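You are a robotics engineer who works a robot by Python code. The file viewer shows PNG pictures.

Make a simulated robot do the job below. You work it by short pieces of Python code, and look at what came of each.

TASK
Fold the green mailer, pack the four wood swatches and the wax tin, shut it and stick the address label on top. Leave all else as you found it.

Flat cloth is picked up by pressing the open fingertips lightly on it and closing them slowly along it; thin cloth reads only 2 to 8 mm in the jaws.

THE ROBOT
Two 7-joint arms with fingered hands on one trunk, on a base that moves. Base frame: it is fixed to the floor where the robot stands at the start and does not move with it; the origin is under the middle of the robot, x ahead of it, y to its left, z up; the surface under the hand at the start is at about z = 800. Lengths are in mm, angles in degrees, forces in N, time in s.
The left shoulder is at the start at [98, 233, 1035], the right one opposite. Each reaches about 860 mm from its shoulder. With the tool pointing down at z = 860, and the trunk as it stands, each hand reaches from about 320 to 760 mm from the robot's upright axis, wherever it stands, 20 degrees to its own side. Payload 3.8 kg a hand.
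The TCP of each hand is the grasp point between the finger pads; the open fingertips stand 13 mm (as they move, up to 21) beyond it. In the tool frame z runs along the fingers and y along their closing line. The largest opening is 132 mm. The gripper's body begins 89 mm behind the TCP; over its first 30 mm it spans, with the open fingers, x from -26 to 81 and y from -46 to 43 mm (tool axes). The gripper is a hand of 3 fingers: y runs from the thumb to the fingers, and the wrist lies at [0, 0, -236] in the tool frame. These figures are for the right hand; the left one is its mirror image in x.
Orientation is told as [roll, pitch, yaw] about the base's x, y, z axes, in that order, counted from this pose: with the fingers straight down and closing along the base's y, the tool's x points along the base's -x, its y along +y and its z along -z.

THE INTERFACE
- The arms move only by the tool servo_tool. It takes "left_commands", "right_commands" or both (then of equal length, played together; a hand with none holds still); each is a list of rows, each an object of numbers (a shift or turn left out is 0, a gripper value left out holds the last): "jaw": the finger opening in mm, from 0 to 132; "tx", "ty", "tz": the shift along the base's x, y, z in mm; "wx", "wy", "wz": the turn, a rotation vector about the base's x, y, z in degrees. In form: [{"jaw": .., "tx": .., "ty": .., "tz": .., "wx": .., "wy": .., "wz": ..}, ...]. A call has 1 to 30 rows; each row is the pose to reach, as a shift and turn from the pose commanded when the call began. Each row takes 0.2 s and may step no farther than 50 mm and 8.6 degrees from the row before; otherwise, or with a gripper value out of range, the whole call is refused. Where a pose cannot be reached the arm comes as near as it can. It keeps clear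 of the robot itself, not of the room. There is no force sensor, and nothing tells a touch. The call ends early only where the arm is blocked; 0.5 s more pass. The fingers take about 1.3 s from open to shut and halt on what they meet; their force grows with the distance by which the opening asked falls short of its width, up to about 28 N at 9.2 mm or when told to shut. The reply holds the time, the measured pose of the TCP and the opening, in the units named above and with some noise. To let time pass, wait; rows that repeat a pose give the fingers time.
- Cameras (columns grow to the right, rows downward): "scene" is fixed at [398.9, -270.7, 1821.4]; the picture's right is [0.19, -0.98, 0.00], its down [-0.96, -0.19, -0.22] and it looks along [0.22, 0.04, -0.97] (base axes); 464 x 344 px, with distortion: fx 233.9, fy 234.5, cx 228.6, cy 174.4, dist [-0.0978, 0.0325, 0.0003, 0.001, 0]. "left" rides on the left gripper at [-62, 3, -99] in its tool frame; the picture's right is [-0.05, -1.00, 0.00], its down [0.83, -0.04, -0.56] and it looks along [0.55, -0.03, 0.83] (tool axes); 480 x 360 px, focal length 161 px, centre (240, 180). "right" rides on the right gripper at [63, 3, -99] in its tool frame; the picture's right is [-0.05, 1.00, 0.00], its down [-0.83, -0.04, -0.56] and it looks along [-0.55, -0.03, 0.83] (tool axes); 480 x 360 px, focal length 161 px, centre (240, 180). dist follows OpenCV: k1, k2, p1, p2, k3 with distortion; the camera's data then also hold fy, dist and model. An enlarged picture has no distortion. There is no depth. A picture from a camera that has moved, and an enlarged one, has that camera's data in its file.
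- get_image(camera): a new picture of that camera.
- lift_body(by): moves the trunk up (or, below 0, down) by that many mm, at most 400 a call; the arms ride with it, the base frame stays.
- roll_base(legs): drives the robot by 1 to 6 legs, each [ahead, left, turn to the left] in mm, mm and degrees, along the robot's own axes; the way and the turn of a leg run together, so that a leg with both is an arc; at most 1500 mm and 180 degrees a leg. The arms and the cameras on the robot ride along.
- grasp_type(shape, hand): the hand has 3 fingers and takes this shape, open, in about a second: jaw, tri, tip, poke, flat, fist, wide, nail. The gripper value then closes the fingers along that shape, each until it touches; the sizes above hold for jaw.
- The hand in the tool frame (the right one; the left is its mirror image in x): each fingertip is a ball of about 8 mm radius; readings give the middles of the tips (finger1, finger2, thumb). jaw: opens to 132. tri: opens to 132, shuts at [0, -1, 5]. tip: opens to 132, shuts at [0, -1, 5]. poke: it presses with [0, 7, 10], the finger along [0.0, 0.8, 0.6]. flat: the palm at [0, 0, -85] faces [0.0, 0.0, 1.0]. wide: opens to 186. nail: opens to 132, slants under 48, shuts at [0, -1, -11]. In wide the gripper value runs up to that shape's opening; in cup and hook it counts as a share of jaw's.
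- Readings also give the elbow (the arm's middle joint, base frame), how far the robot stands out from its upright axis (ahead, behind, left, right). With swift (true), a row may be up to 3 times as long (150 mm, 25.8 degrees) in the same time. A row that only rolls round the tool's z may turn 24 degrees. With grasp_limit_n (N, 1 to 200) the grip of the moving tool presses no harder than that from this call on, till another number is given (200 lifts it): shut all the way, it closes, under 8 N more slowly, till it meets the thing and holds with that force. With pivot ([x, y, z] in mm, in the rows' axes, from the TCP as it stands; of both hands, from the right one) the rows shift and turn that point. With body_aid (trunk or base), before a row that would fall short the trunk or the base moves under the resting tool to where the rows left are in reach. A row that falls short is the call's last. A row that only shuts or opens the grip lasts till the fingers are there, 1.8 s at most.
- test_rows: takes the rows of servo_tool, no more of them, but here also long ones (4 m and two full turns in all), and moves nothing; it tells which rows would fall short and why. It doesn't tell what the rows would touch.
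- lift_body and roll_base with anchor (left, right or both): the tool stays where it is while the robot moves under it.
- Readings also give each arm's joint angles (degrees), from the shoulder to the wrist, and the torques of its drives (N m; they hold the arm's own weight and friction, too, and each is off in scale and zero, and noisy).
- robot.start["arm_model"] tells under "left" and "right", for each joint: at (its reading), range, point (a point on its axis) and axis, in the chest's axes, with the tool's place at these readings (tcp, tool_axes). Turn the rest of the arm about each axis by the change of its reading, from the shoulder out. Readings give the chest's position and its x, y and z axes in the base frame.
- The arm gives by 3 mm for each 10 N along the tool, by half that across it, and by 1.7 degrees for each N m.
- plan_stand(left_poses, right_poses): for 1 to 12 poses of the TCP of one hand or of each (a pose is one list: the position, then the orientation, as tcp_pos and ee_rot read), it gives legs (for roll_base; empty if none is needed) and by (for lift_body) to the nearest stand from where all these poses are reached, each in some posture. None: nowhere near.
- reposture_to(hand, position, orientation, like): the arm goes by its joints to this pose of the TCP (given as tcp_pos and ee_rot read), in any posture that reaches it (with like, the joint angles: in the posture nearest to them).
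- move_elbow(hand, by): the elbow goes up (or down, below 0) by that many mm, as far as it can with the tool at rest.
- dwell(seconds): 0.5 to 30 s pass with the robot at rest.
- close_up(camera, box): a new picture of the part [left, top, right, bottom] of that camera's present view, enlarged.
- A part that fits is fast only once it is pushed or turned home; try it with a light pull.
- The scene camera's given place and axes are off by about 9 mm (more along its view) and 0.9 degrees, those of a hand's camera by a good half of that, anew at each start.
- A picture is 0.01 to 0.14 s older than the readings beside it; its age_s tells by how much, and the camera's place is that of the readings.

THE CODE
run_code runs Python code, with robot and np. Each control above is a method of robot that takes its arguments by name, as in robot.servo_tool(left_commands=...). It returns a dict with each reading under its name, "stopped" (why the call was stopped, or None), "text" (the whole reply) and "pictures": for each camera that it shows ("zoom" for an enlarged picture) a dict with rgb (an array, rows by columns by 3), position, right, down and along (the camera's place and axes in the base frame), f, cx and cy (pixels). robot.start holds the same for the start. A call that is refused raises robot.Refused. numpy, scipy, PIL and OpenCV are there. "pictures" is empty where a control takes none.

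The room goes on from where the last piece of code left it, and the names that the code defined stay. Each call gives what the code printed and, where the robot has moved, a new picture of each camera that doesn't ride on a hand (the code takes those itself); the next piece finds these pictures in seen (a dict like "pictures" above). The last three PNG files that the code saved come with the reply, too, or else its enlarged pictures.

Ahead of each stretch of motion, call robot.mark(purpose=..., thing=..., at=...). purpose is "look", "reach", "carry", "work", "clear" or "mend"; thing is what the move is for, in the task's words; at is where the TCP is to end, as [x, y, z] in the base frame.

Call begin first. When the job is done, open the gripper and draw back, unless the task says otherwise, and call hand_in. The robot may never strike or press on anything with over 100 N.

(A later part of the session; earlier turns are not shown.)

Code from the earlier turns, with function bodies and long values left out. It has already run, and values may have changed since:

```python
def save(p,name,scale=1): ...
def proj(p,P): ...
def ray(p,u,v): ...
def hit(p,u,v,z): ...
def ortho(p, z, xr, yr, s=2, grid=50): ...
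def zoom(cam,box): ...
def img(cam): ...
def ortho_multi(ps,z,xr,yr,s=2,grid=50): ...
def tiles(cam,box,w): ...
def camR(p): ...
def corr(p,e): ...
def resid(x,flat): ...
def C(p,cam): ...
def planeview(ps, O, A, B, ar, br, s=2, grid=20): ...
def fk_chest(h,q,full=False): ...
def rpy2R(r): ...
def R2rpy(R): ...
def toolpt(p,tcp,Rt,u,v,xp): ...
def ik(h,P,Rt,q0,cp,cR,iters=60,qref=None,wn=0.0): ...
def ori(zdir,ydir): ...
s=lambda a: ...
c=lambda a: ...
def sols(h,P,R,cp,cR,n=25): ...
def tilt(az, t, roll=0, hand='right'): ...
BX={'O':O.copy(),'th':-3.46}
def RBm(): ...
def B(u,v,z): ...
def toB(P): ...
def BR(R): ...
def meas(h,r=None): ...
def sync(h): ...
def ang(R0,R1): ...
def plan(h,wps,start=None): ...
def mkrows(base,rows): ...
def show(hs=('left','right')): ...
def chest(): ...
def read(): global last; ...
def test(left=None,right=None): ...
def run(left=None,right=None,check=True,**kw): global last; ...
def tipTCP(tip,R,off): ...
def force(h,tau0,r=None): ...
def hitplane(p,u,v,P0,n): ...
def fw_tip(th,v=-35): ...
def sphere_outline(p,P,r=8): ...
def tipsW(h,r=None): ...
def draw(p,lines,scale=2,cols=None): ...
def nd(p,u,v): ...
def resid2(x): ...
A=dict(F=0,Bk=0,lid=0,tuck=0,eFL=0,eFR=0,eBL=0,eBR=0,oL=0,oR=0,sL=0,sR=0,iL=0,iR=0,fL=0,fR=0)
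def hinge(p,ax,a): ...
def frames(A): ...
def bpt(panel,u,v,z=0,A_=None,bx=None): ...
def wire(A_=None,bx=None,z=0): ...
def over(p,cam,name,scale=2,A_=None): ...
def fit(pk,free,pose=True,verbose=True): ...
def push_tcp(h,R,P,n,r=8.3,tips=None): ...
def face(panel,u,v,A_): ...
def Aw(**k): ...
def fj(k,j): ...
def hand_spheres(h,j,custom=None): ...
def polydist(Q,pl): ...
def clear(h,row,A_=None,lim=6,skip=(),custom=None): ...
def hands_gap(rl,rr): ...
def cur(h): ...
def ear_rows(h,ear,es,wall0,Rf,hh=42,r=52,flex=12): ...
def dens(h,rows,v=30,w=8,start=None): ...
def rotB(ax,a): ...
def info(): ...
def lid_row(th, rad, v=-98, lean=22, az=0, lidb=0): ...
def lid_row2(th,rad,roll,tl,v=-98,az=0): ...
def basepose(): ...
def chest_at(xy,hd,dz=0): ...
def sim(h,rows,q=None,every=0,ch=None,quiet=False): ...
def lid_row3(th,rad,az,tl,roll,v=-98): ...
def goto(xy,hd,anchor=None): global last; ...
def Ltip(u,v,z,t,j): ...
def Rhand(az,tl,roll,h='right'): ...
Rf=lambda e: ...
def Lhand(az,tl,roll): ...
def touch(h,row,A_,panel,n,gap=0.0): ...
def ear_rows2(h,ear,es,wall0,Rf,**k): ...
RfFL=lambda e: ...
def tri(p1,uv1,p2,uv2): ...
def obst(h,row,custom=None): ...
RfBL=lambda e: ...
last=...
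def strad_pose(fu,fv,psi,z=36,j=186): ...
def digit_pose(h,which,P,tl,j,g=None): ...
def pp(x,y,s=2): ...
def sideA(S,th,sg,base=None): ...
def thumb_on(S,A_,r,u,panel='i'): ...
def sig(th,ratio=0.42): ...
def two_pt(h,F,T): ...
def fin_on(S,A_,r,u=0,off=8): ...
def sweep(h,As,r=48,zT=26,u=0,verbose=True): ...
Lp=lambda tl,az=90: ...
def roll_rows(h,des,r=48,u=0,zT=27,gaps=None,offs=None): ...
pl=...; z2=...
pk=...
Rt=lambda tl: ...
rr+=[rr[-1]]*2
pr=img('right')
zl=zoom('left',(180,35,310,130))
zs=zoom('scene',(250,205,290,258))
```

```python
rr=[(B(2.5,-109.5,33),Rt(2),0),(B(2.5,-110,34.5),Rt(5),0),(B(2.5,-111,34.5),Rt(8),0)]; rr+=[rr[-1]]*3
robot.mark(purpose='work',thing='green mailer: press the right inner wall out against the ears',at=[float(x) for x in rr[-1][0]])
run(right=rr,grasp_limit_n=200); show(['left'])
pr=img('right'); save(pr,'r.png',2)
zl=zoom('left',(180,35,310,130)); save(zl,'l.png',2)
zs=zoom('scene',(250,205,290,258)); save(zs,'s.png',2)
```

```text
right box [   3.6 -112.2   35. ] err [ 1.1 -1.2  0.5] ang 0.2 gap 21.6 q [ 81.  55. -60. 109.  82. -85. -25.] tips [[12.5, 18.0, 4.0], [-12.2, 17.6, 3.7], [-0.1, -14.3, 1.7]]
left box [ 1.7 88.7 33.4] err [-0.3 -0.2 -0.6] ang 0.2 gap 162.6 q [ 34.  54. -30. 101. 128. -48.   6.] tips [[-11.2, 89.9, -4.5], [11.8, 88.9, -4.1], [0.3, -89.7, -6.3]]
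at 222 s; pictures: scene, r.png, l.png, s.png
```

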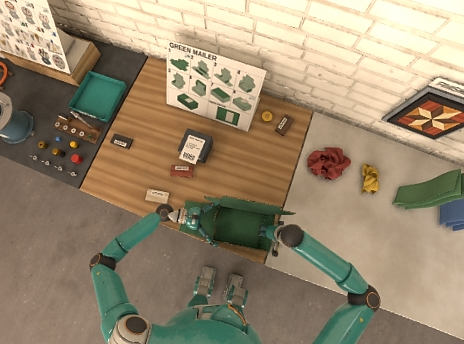

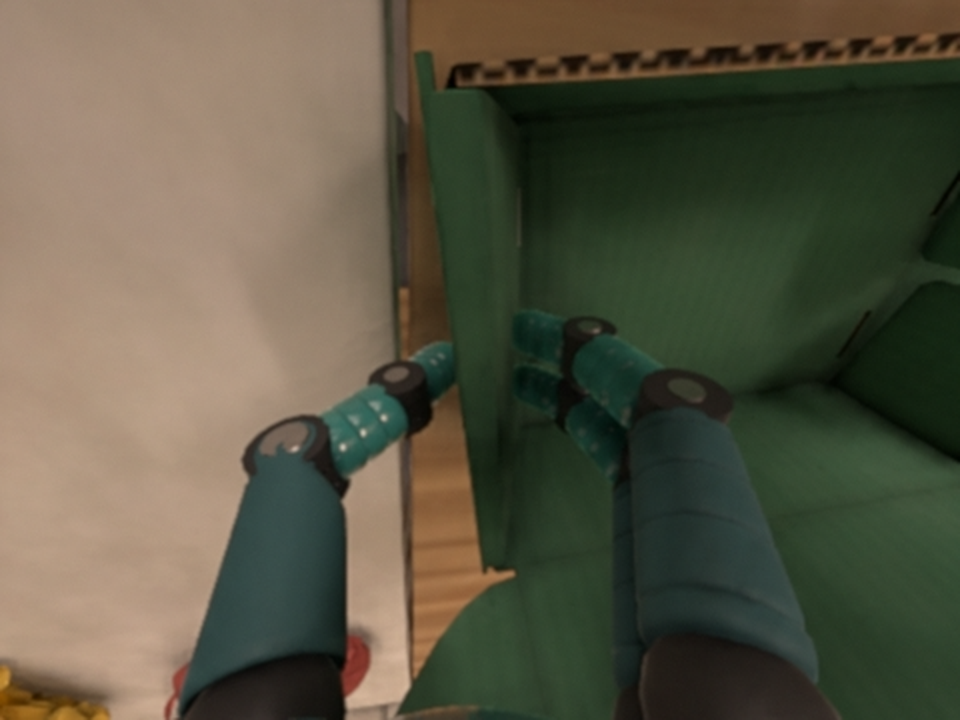

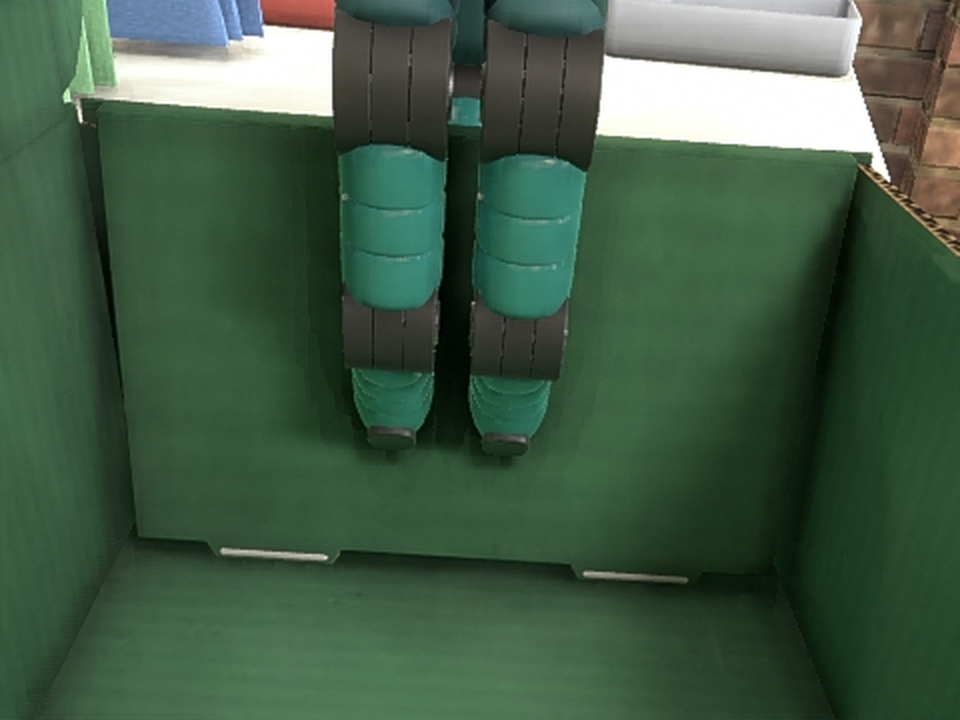

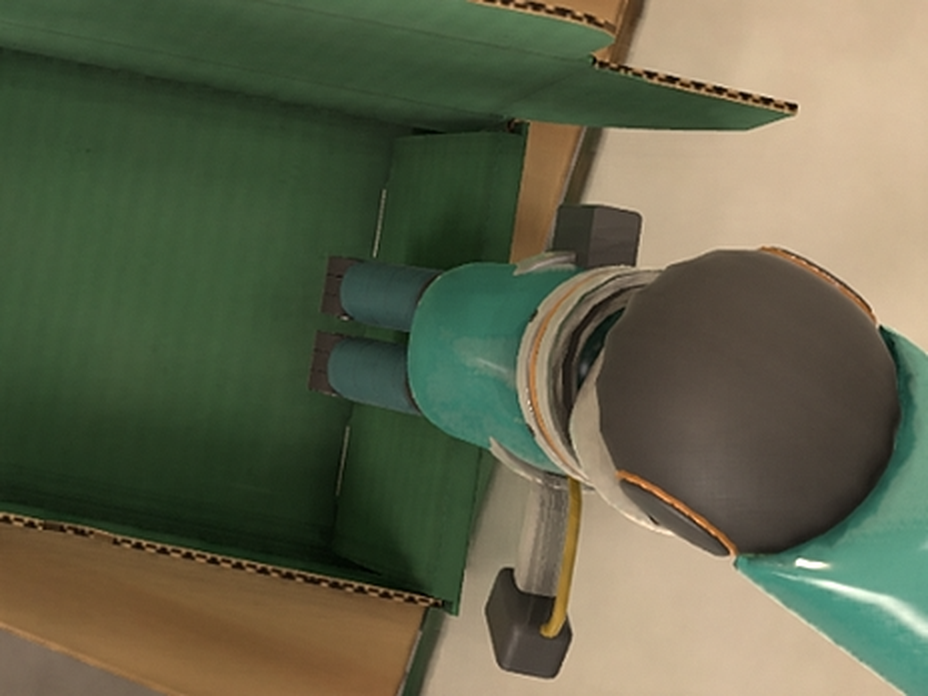

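```python
robot.mark(purpose='work',thing='green mailer: press the right inner wall out against the ears, lower down',at=[float(x) for x in B(2.5,-110,23)])
rr=[(B(2.5,-109,34),Rt(7),32),(B(2.5,-107,28),Rt(5),34),(B(2.5,-106.5,22),Rt(3),34),(B(2.5,-106.5,22),Rt(3),34)]
print([clear('right',r,sideA('R',90,80),6) for r in rr[-1:]])
if run(right=rr):
    rr=[(B(2.5,-107,22),Rt(3),0),(B(2.5,-108,22.5),Rt(4),0),(B(2.5,-109,23),Rt(5),0),(B(2.5,-110,23),Rt(6),0)]; rr+=[rr[-1]]*3
    run(right=rr); print(last['right_joint torques'])
pr=img('right'); save(pr,'r.png',2)
zl=zoom('left',(180,35,310,130)); save(zl,'l.png',2)
zs=zoom('scene',(250,205,290,258)); save(zs,'s.png',2)
```

```text
[{'iR': ('f2tip', -2.1)}]
right box [   2.9 -106.    22.2] err [0.4 0.5 0.2] ang 0.4 gap 37.6 q [ 83.  51. -63. 107.  79. -88. -22.] tips [[12.0, 27.6, 4.7], [-12.2, 28.0, 5.2], [0.3, -26.5, 4.3]]
right box [   4.7 -111.8   22.2] err [ 2.2 -1.8 -0.8] ang 0.3 gap 14.2 q [ 81.  53. -62. 108.  79. -86. -24.] tips [[11.4, 10.7, 2.3], [-12.1, 11.6, 3.3], [0.2, -10.2, 1.0]]
[14.74, 2.05, 7.05, 2.54, 0.86, 0.98, 0.09]
at 226 s; pictures: scene, r.png, l.png, s.png
```

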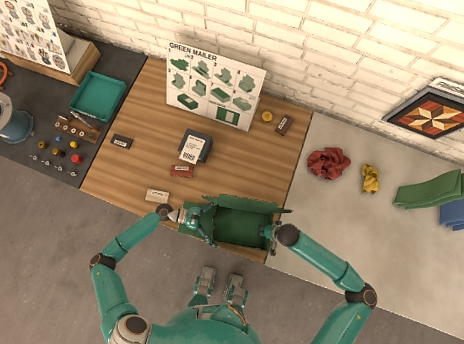

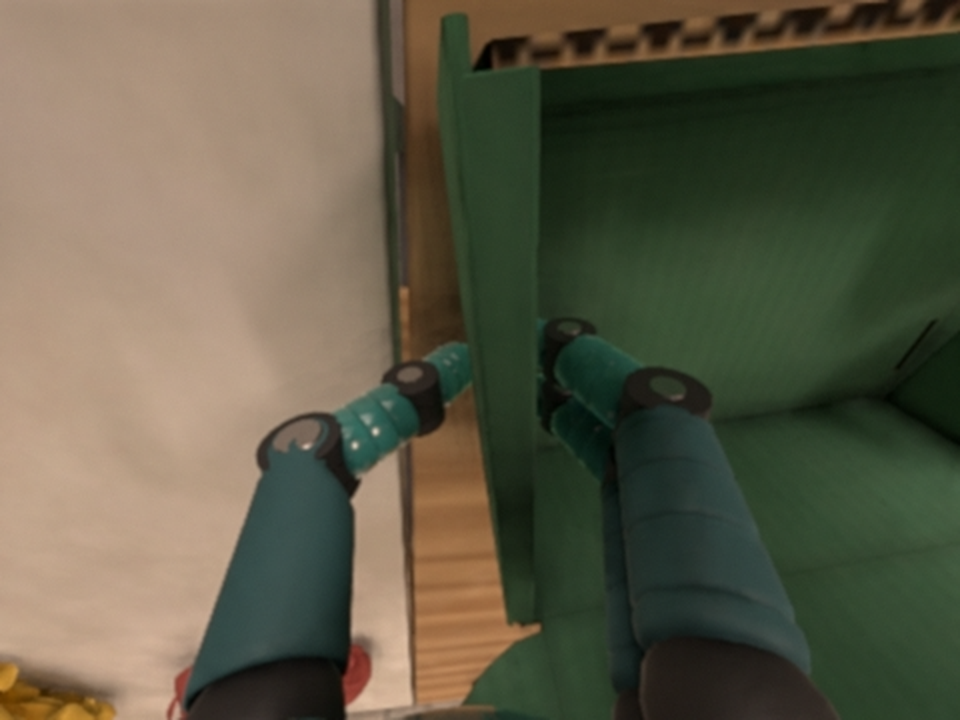

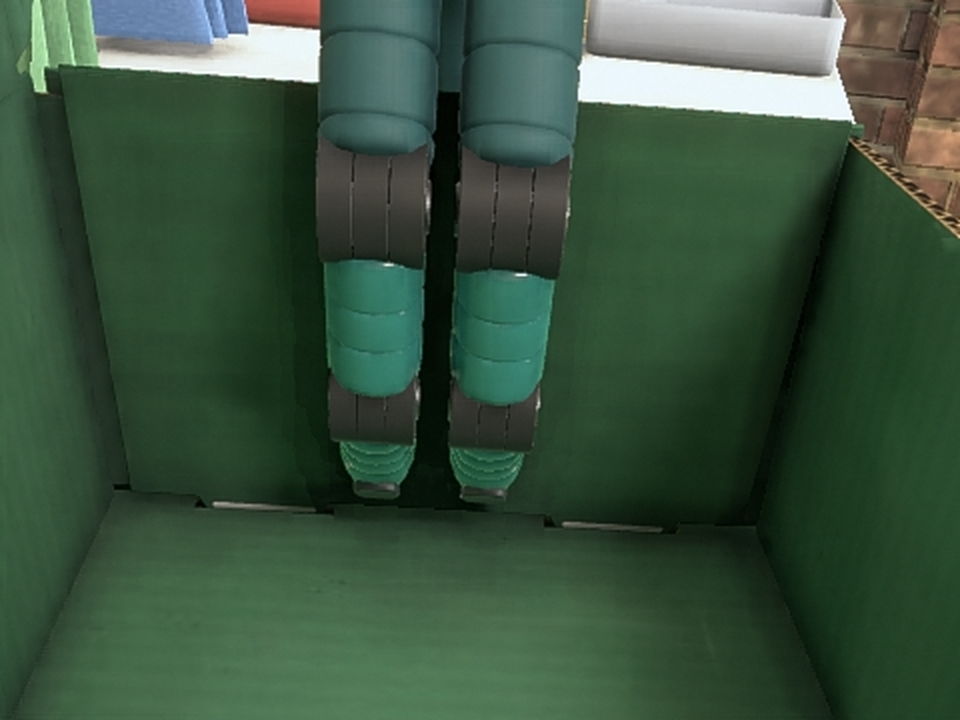

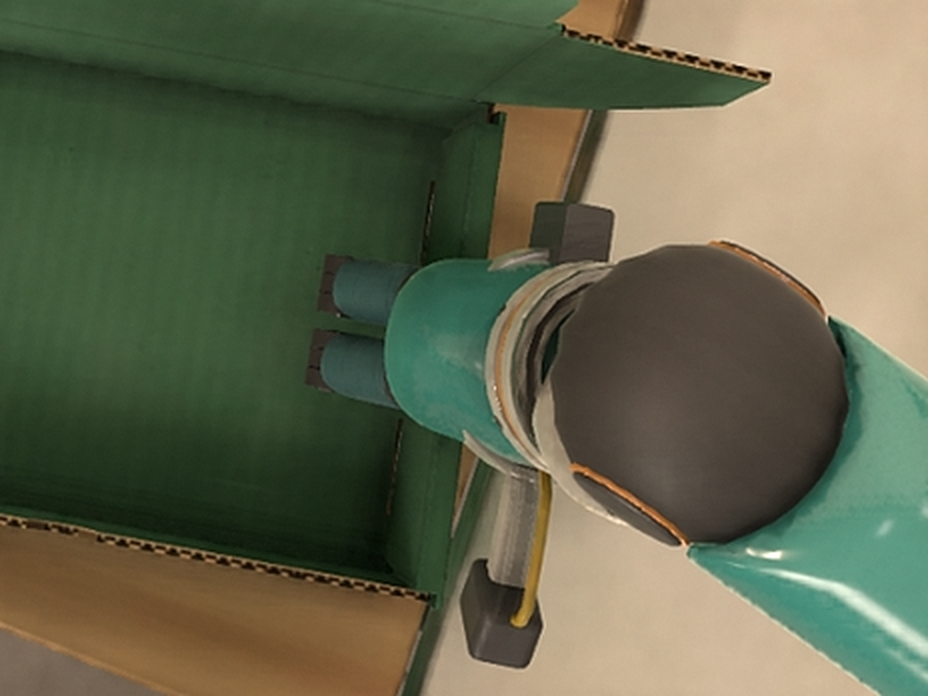

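```python
z2=zoom('scene',(200,185,315,270)); pl=img('left'); A.update(sR=65,iR=115,oR=91,F=90,Bk=85)
over(z2,'scene','s.png',2); over(pl,'left','l.png',2); show()
zl2=zoom('left',(195,88,255,133)); save(zl2,'l2.png',2)
```

```text
left box [ 1.8 91.2 33.8] err [-0.2  2.3 -0.2] ang 0.3 gap 166.0 q [ 34.  54. -30. 101. 129. -49.   6.] tips [[-11.9, 91.4, -5.5], [12.1, 92.3, -6.0], [0.6, -92.4, -7.5]]
right box [   4.7 -111.8   22.2] err [ 2.2 -1.8 -0.8] ang 0.3 gap 14.2 q [ 81.  53. -62. 108.  79. -86. -24.] tips [[11.4, 10.7, 2.3], [-12.1, 11.6, 3.3], [0.2, -10.2, 1.0]]
at 226 s; pictures: s.png, l.png, l2.png
```

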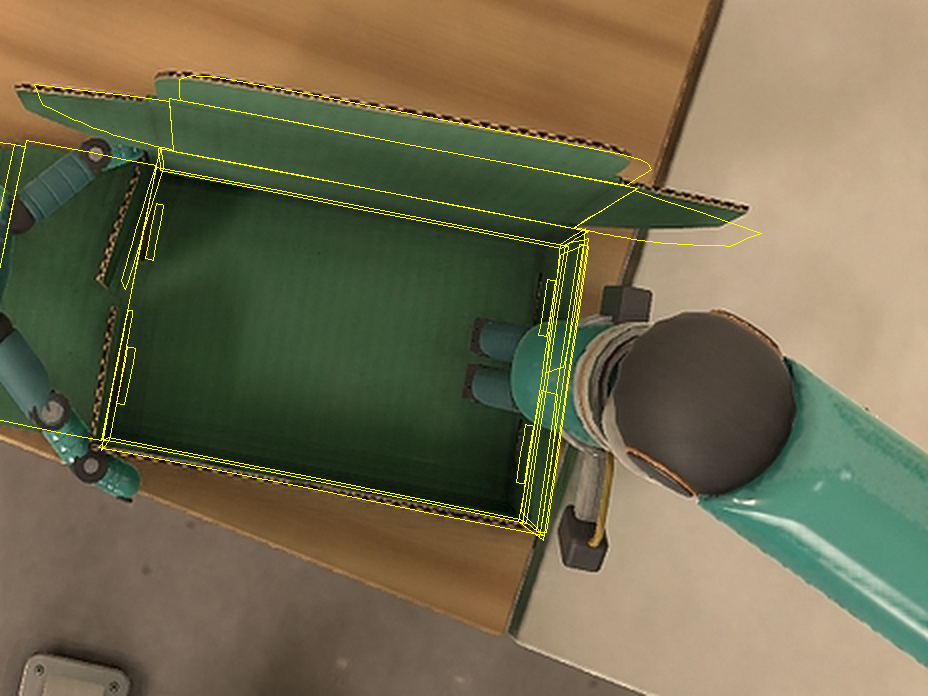

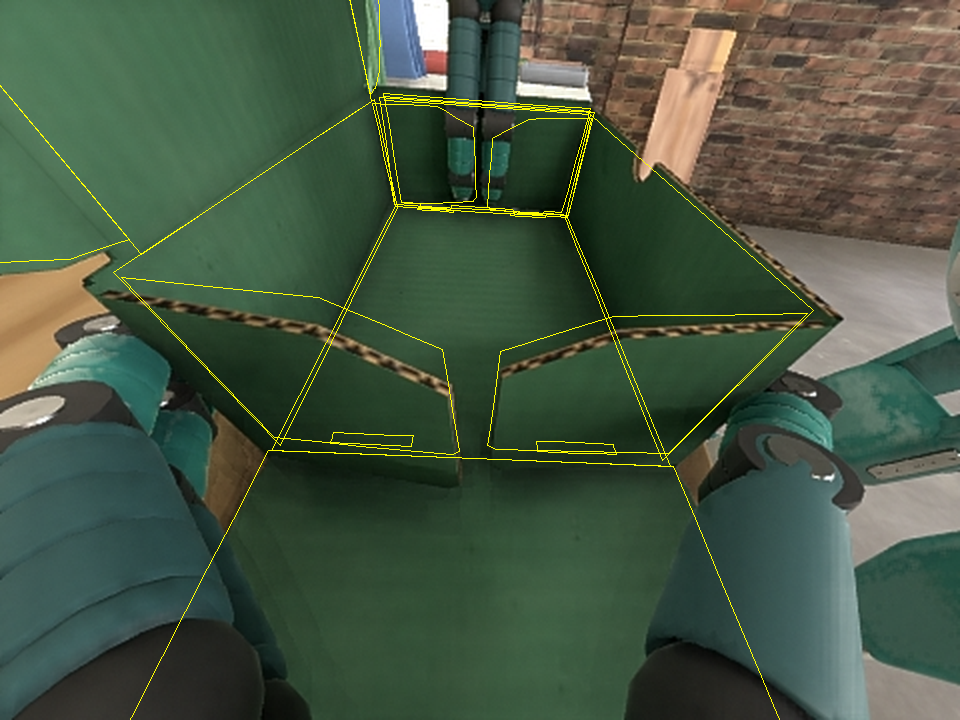

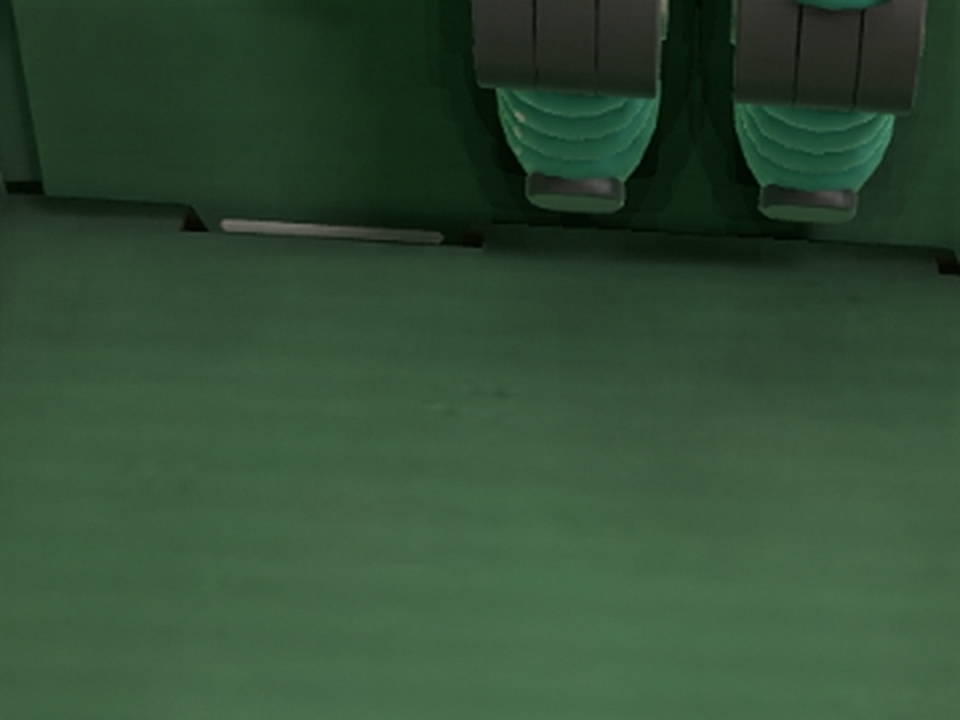

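```python
robot.mark(purpose='work',thing='green mailer: press the right inner wall down till the tabs click',at=[float(x) for x in B(3,-112,15)])
tauR0=last['right_joint torques']
rr=[(B(3,-111,21),Rt(3),0),(B(3,-112,19),Rt(0),0),(B(3,-112,17),Rt(-3),0),(B(3,-112,15.5),Rt(-5),0)]; rr+=[rr[-1]]
run(right=rr); print(force('right',tauR0)); print([l for l in last['text'].split('\n') if 'click' in l.lower() or 'sound' in l.lower()])
pr=img('right'); save(pr,'r.png',2)
zl=zoom('left',(180,35,310,130)); save(zl,'l.png',2)
zl2=zoom('left',(195,88,255,133)); save(zl2,'l2.png',2)
```

```text
right box [   3.5 -112.2   18.6] err [ 0.5 -0.2  3.1] ang 0.3 gap 13.6 q [ 86.  47. -67. 106.  76. -94. -19.] tips [[12.6, 9.7, 3.3], [-12.1, 11.6, 3.3], [-0.2, -10.3, 1.4]]
[0.1 1.9 3.2]
[]
at 227 s; pictures: scene, r.png, l.png, l2.png
```

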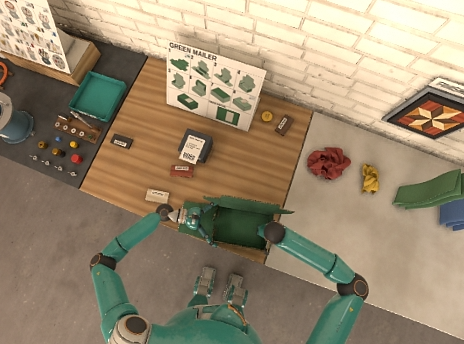

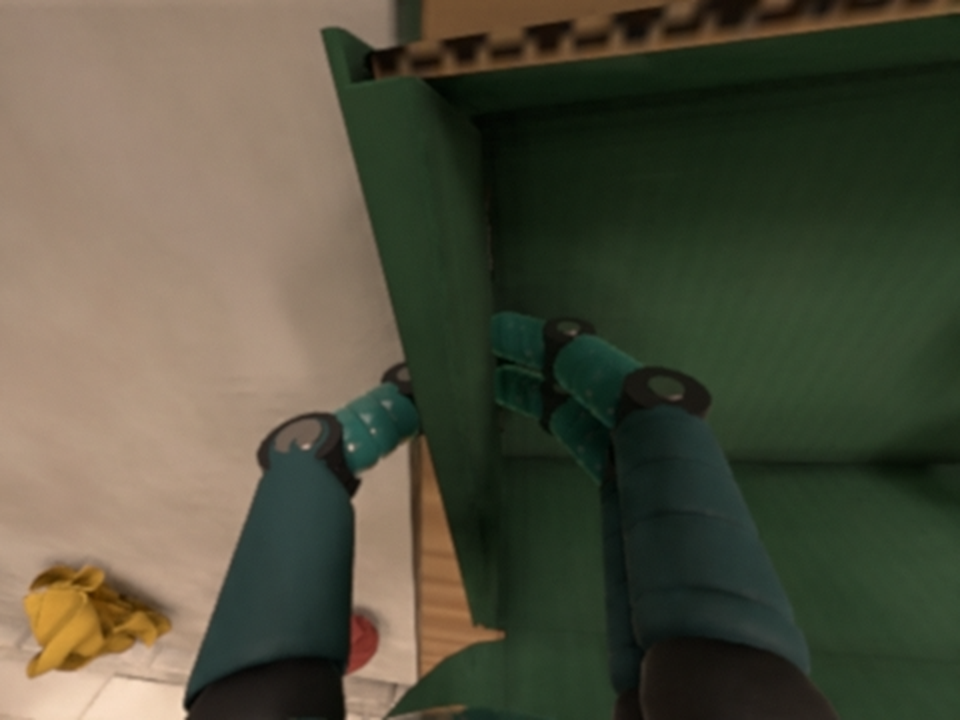

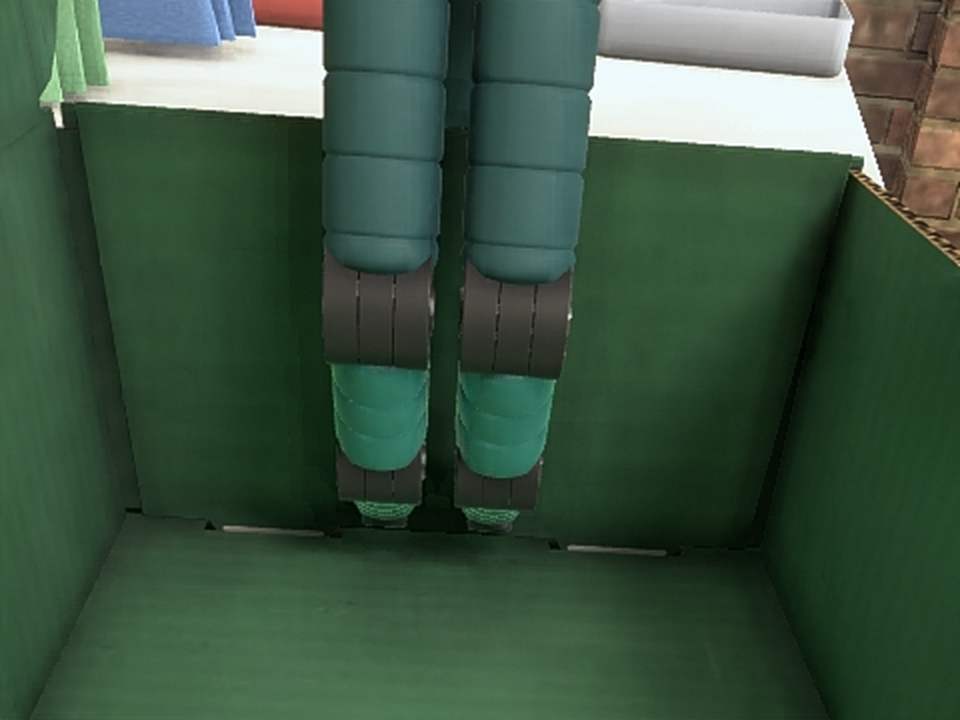

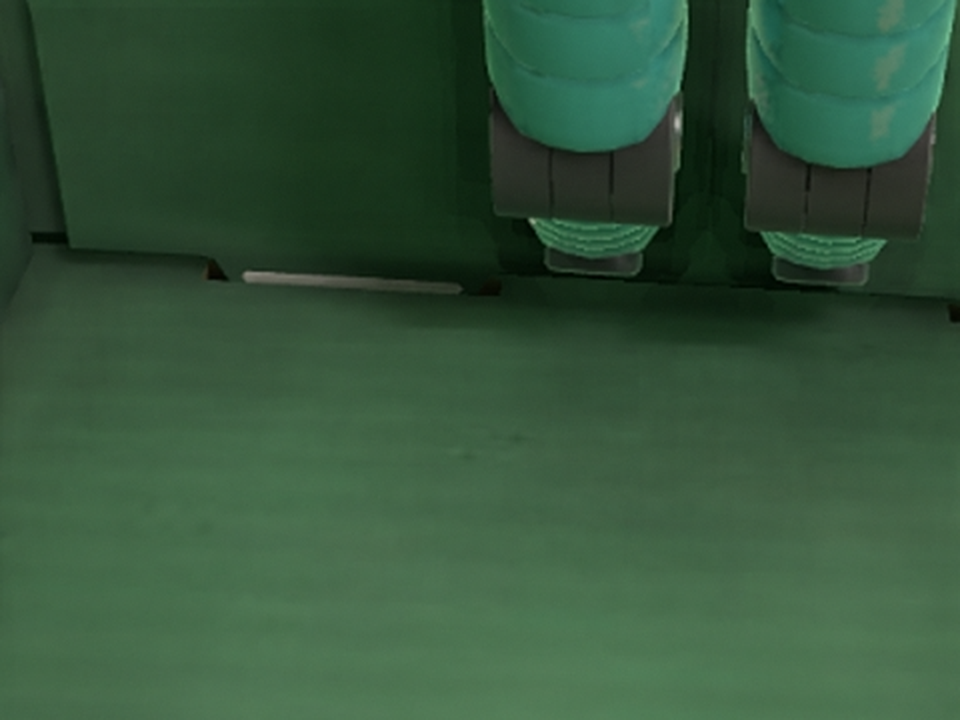

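```python
robot.mark(purpose='work',thing='green mailer: square the back wall and press the right inner wall home',at=[float(x) for x in B(3,-112,12)])
run(right=[(B(3,-112.5,17.5),Rt(-5),0)]*2,grasp_limit_n=5)
cL=cur('left'); run(left=[(cL[0]+RBm()@np.array([0,3,0]),cL[1],161),(cL[0]+RBm()@np.array([0,6,0]),cL[1],157)]+[(cL[0]+RBm()@np.array([0,6,0]),cL[1],157)]*2)
z2=zoom('scene',(200,185,315,270)); over(z2,'scene','s.png',2)
zl=zoom('left',(180,35,310,130)); save(zl,'l.png',2)
zl2=zoom('left',(195,88,255,133)); save(zl2,'l2.png',2)
```

```text
right box [   3.7 -112.9   18.8] err [ 0.7 -0.4  1.3] ang 0.2 gap 12.4 q [ 86.  48. -67. 106.  76. -94. -19.] tips [[11.5, 11.9, 4.2], [-12.0, 11.7, 3.8], [0.1, -10.8, 3.2]]
left box [ 1.9 95.9 35. ] err [-0.1  1.   1. ] ang 0.3 gap 158.1 q [ 34.  54. -29. 101. 129. -49.   6.] tips [[-12.5, 87.0, -2.4], [11.6, 85.7, -2.4], [0.3, -87.7, -3.2]]
at 229 s; pictures: scene, s.png, l.png, l2.png
```

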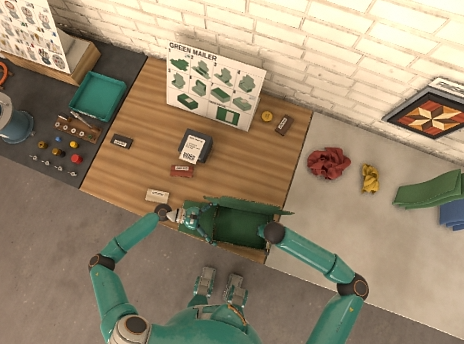

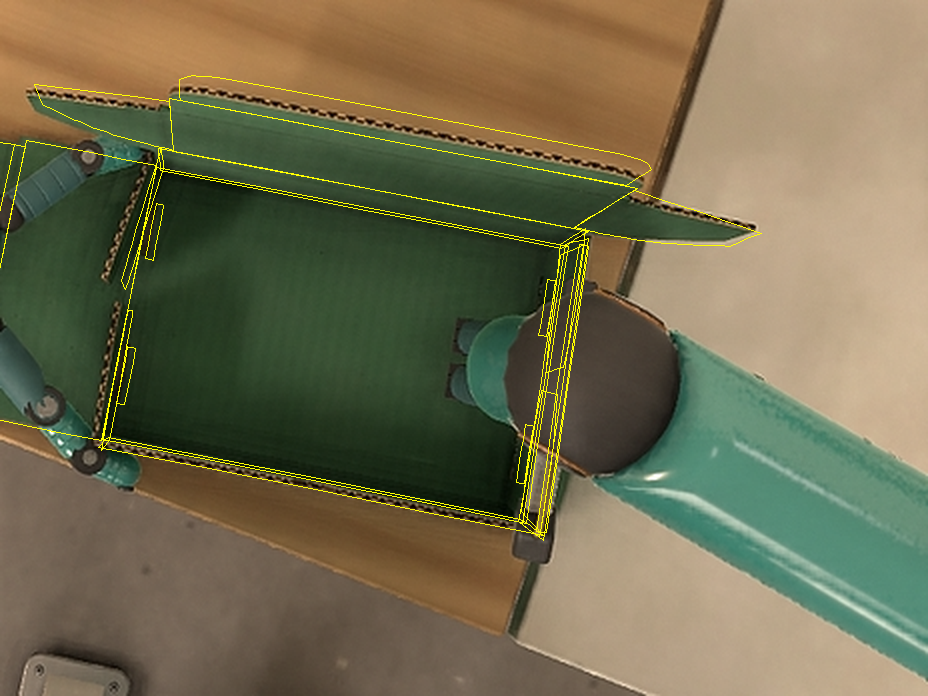

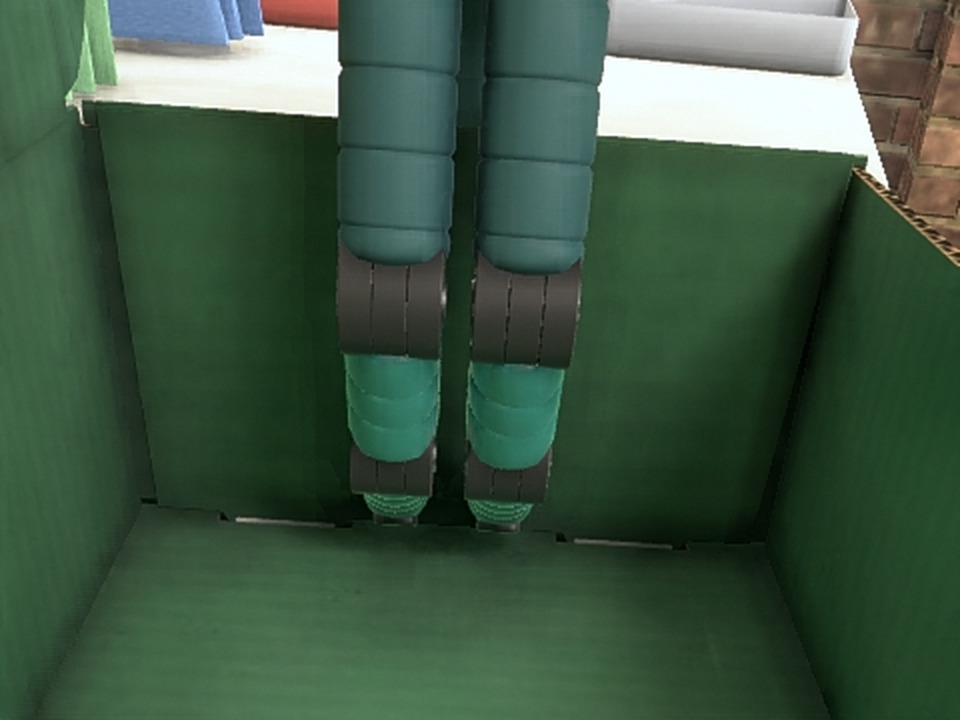

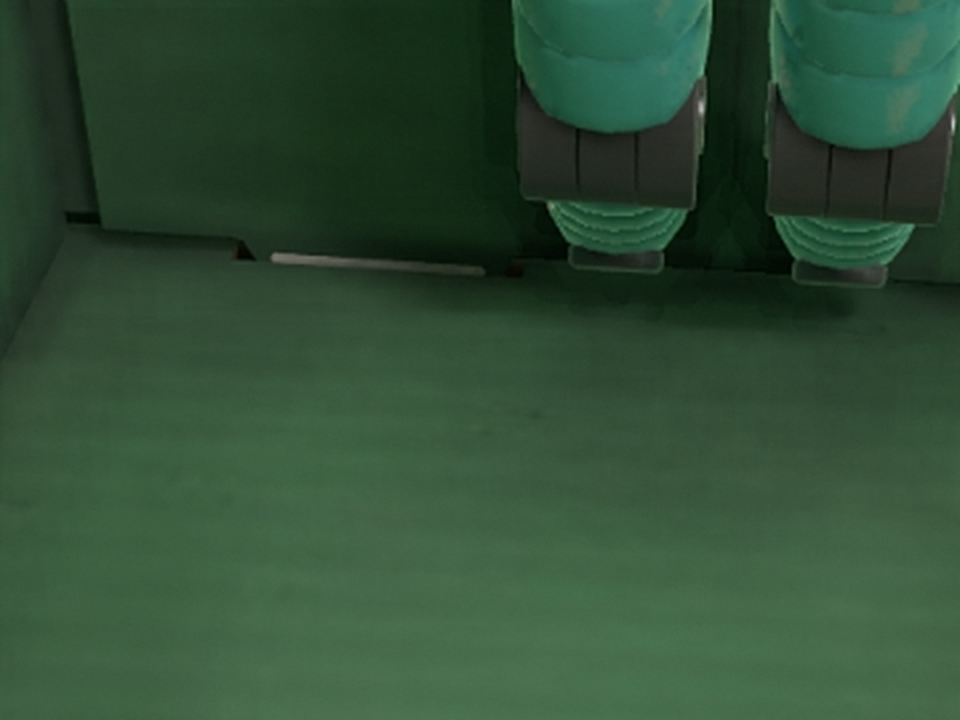

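```python
tauR0=last['right_joint torques']
rr=[(B(3,-112.5,17.5),Rt(-5),0)]*2+[(B(3,-112.5,15),Rt(-7),0),(B(3,-112.5,12.5),Rt(-9),0),(B(3,-112.5,10.5),Rt(-10),0)]; rr+=[rr[-1]]
run(right=rr,grasp_limit_n=200); print(force('right',tauR0))
pr=img('right'); save(pr,'r.png',2)
zl=zoom('left',(180,35,310,130)); save(zl,'l.png',2)
zl2=zoom('left',(195,88,255,133)); save(zl2,'l2.png',2)
```

```text
right box [   2.6 -111.9   16.2] err [-0.4  0.6  5.7] ang 0.6 gap 10.1 q [ 88.  45. -69. 104.  74. -98. -18.] tips [[11.6, 11.5, 4.0], [-11.8, 10.7, 3.1], [-0.4, -10.0, 2.4]]
[-4.3 -0.5 13.2]
at 231 s; pictures: scene, r.png, l.png, l2.png
```

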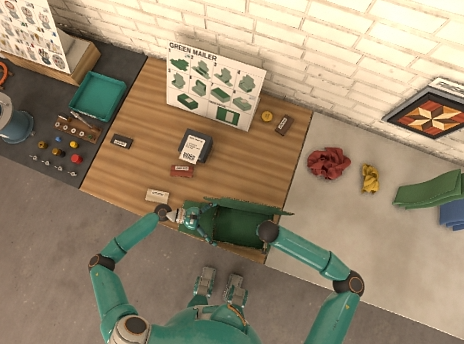

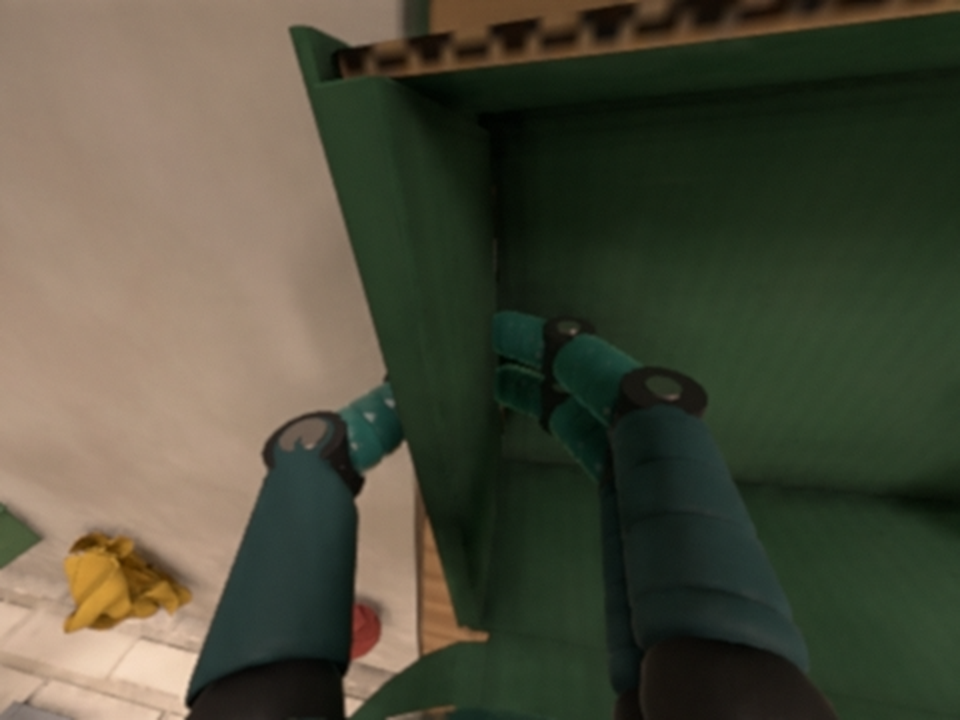

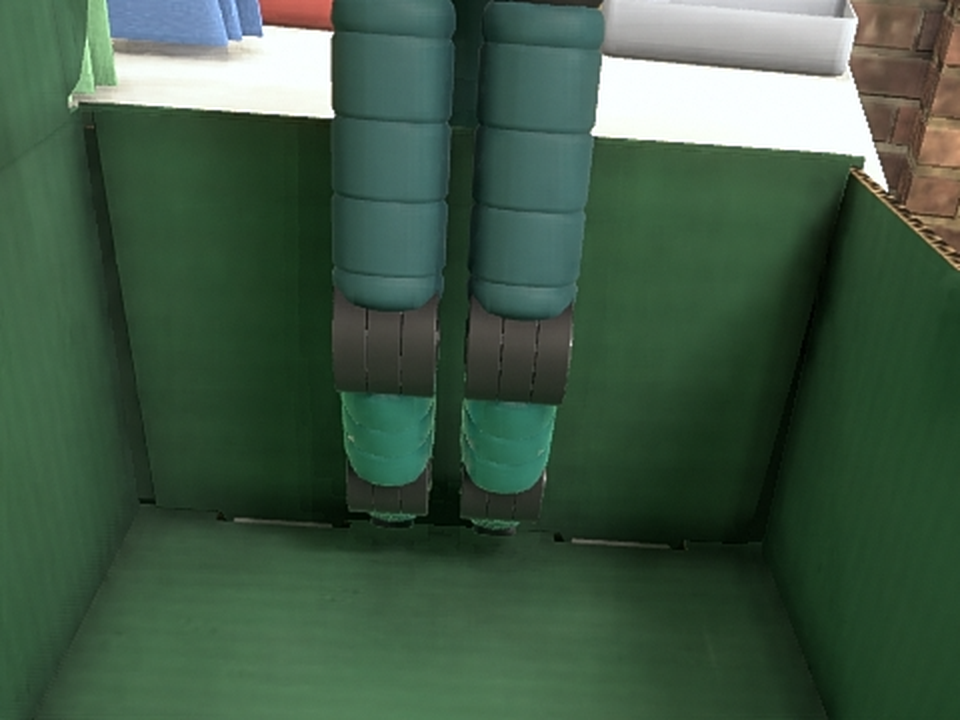

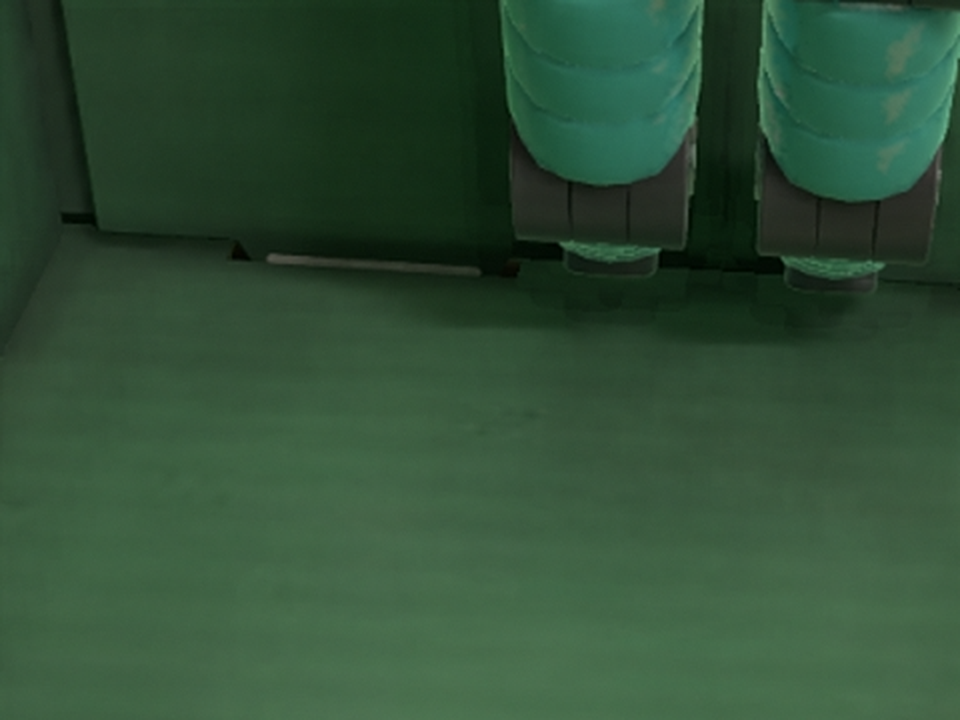

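```python
robot.mark(purpose='clear',thing='green mailer: let go of the right side wall',at=[float(x) for x in B(3,-111,60)])
rr=[(B(3,-112.5,15.5),Rt(-9),0),(B(3,-112,17),Rt(-7),22),(B(3,-111.5,22),Rt(-4),34),(B(3,-111,40),Rt(0),40),(B(3,-111,62),Rt(2),40)]
run(right=rr)
pr=img('right'); save(pr,'r.png',2)
zl=zoom('left',(180,35,310,130)); save(zl,'l.png',2)
zl2=zoom('left',(195,88,255,133)); save(zl2,'l2.png',2)
```

```text
right box [   6.6 -110.3   64.6] err [3.6 0.7 2.6] ang 0.3 gap 41.5 q [ 86.  52. -60. 108.  82. -93. -22.] tips [[12.3, 27.4, 4.4], [-12.2, 27.0, 4.4], [0.0, -29.5, 4.4]]
at 232 s; pictures: scene, r.png, l.png, l2.png
```

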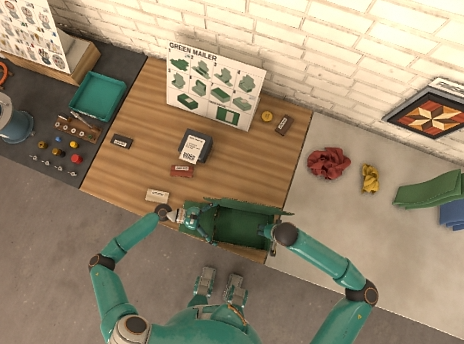

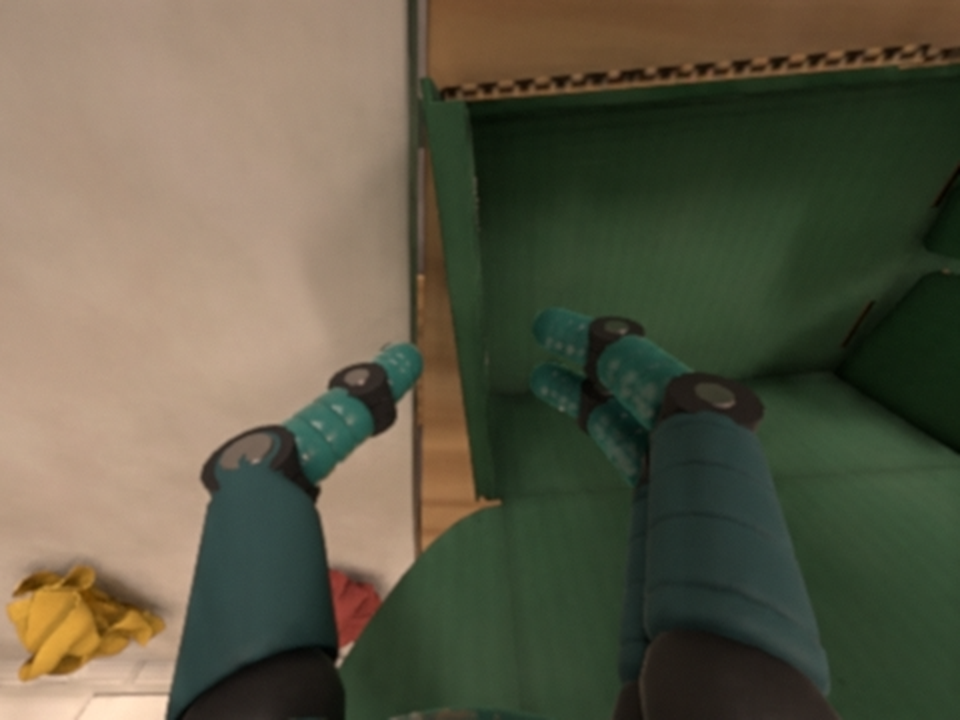

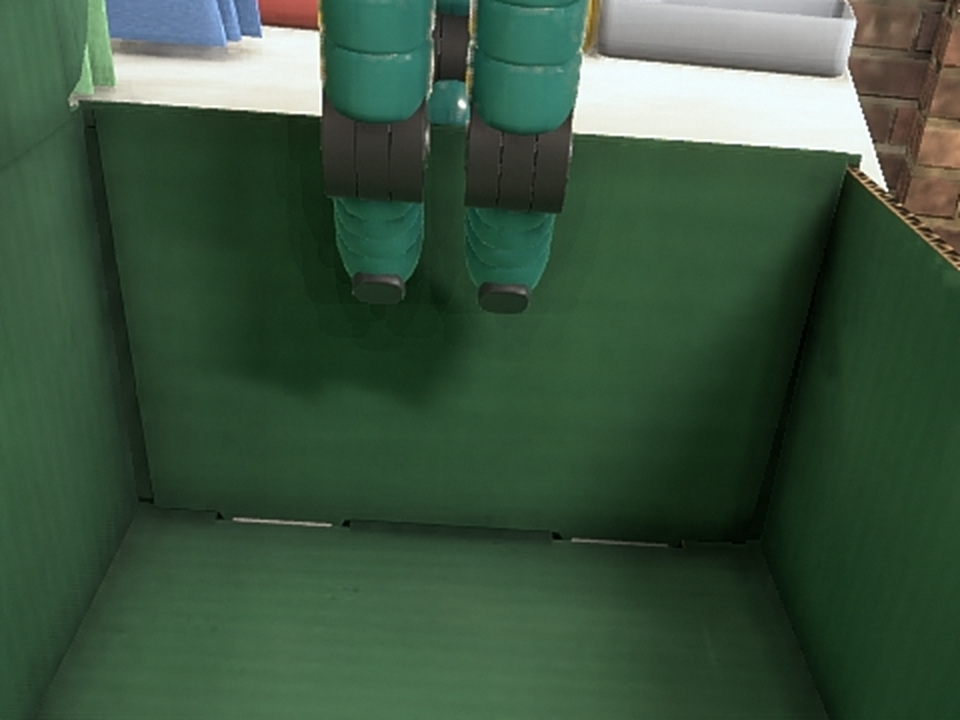

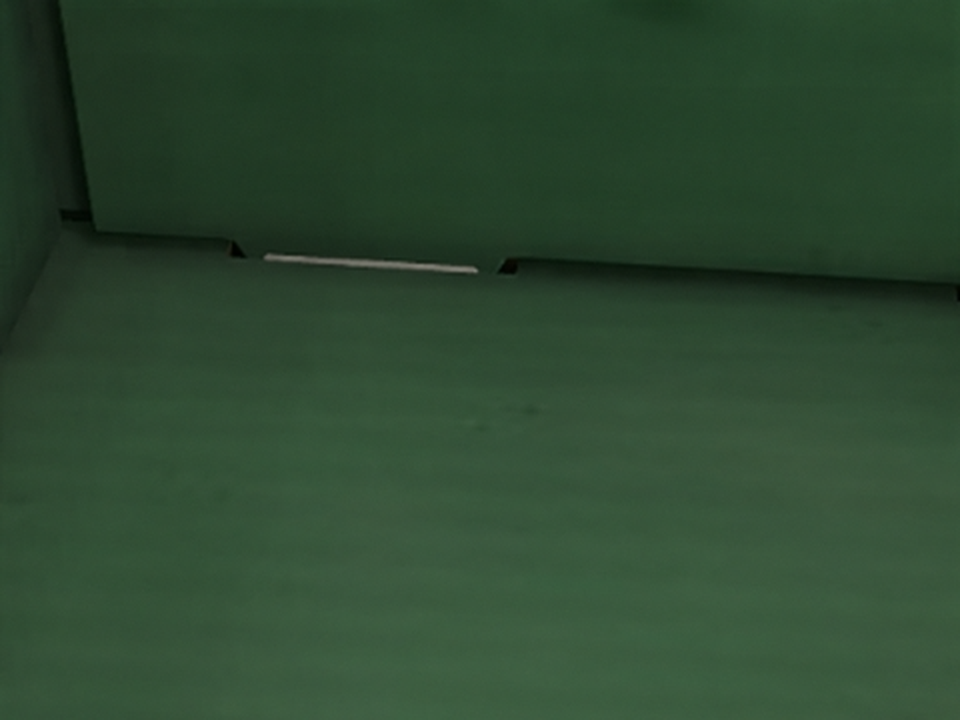

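```python
A.update(sR=90,iR=90,oR=90,F=90,Bk=87)
z2=zoom('scene',(200,185,315,270)); pl=img('left'); over(z2,'scene','s.png',2); over(pl,'left','l.png',2); over(pr,'right','r.png',2)
```

```text
at 232 s; pictures: s.png, l.png, r.png
```

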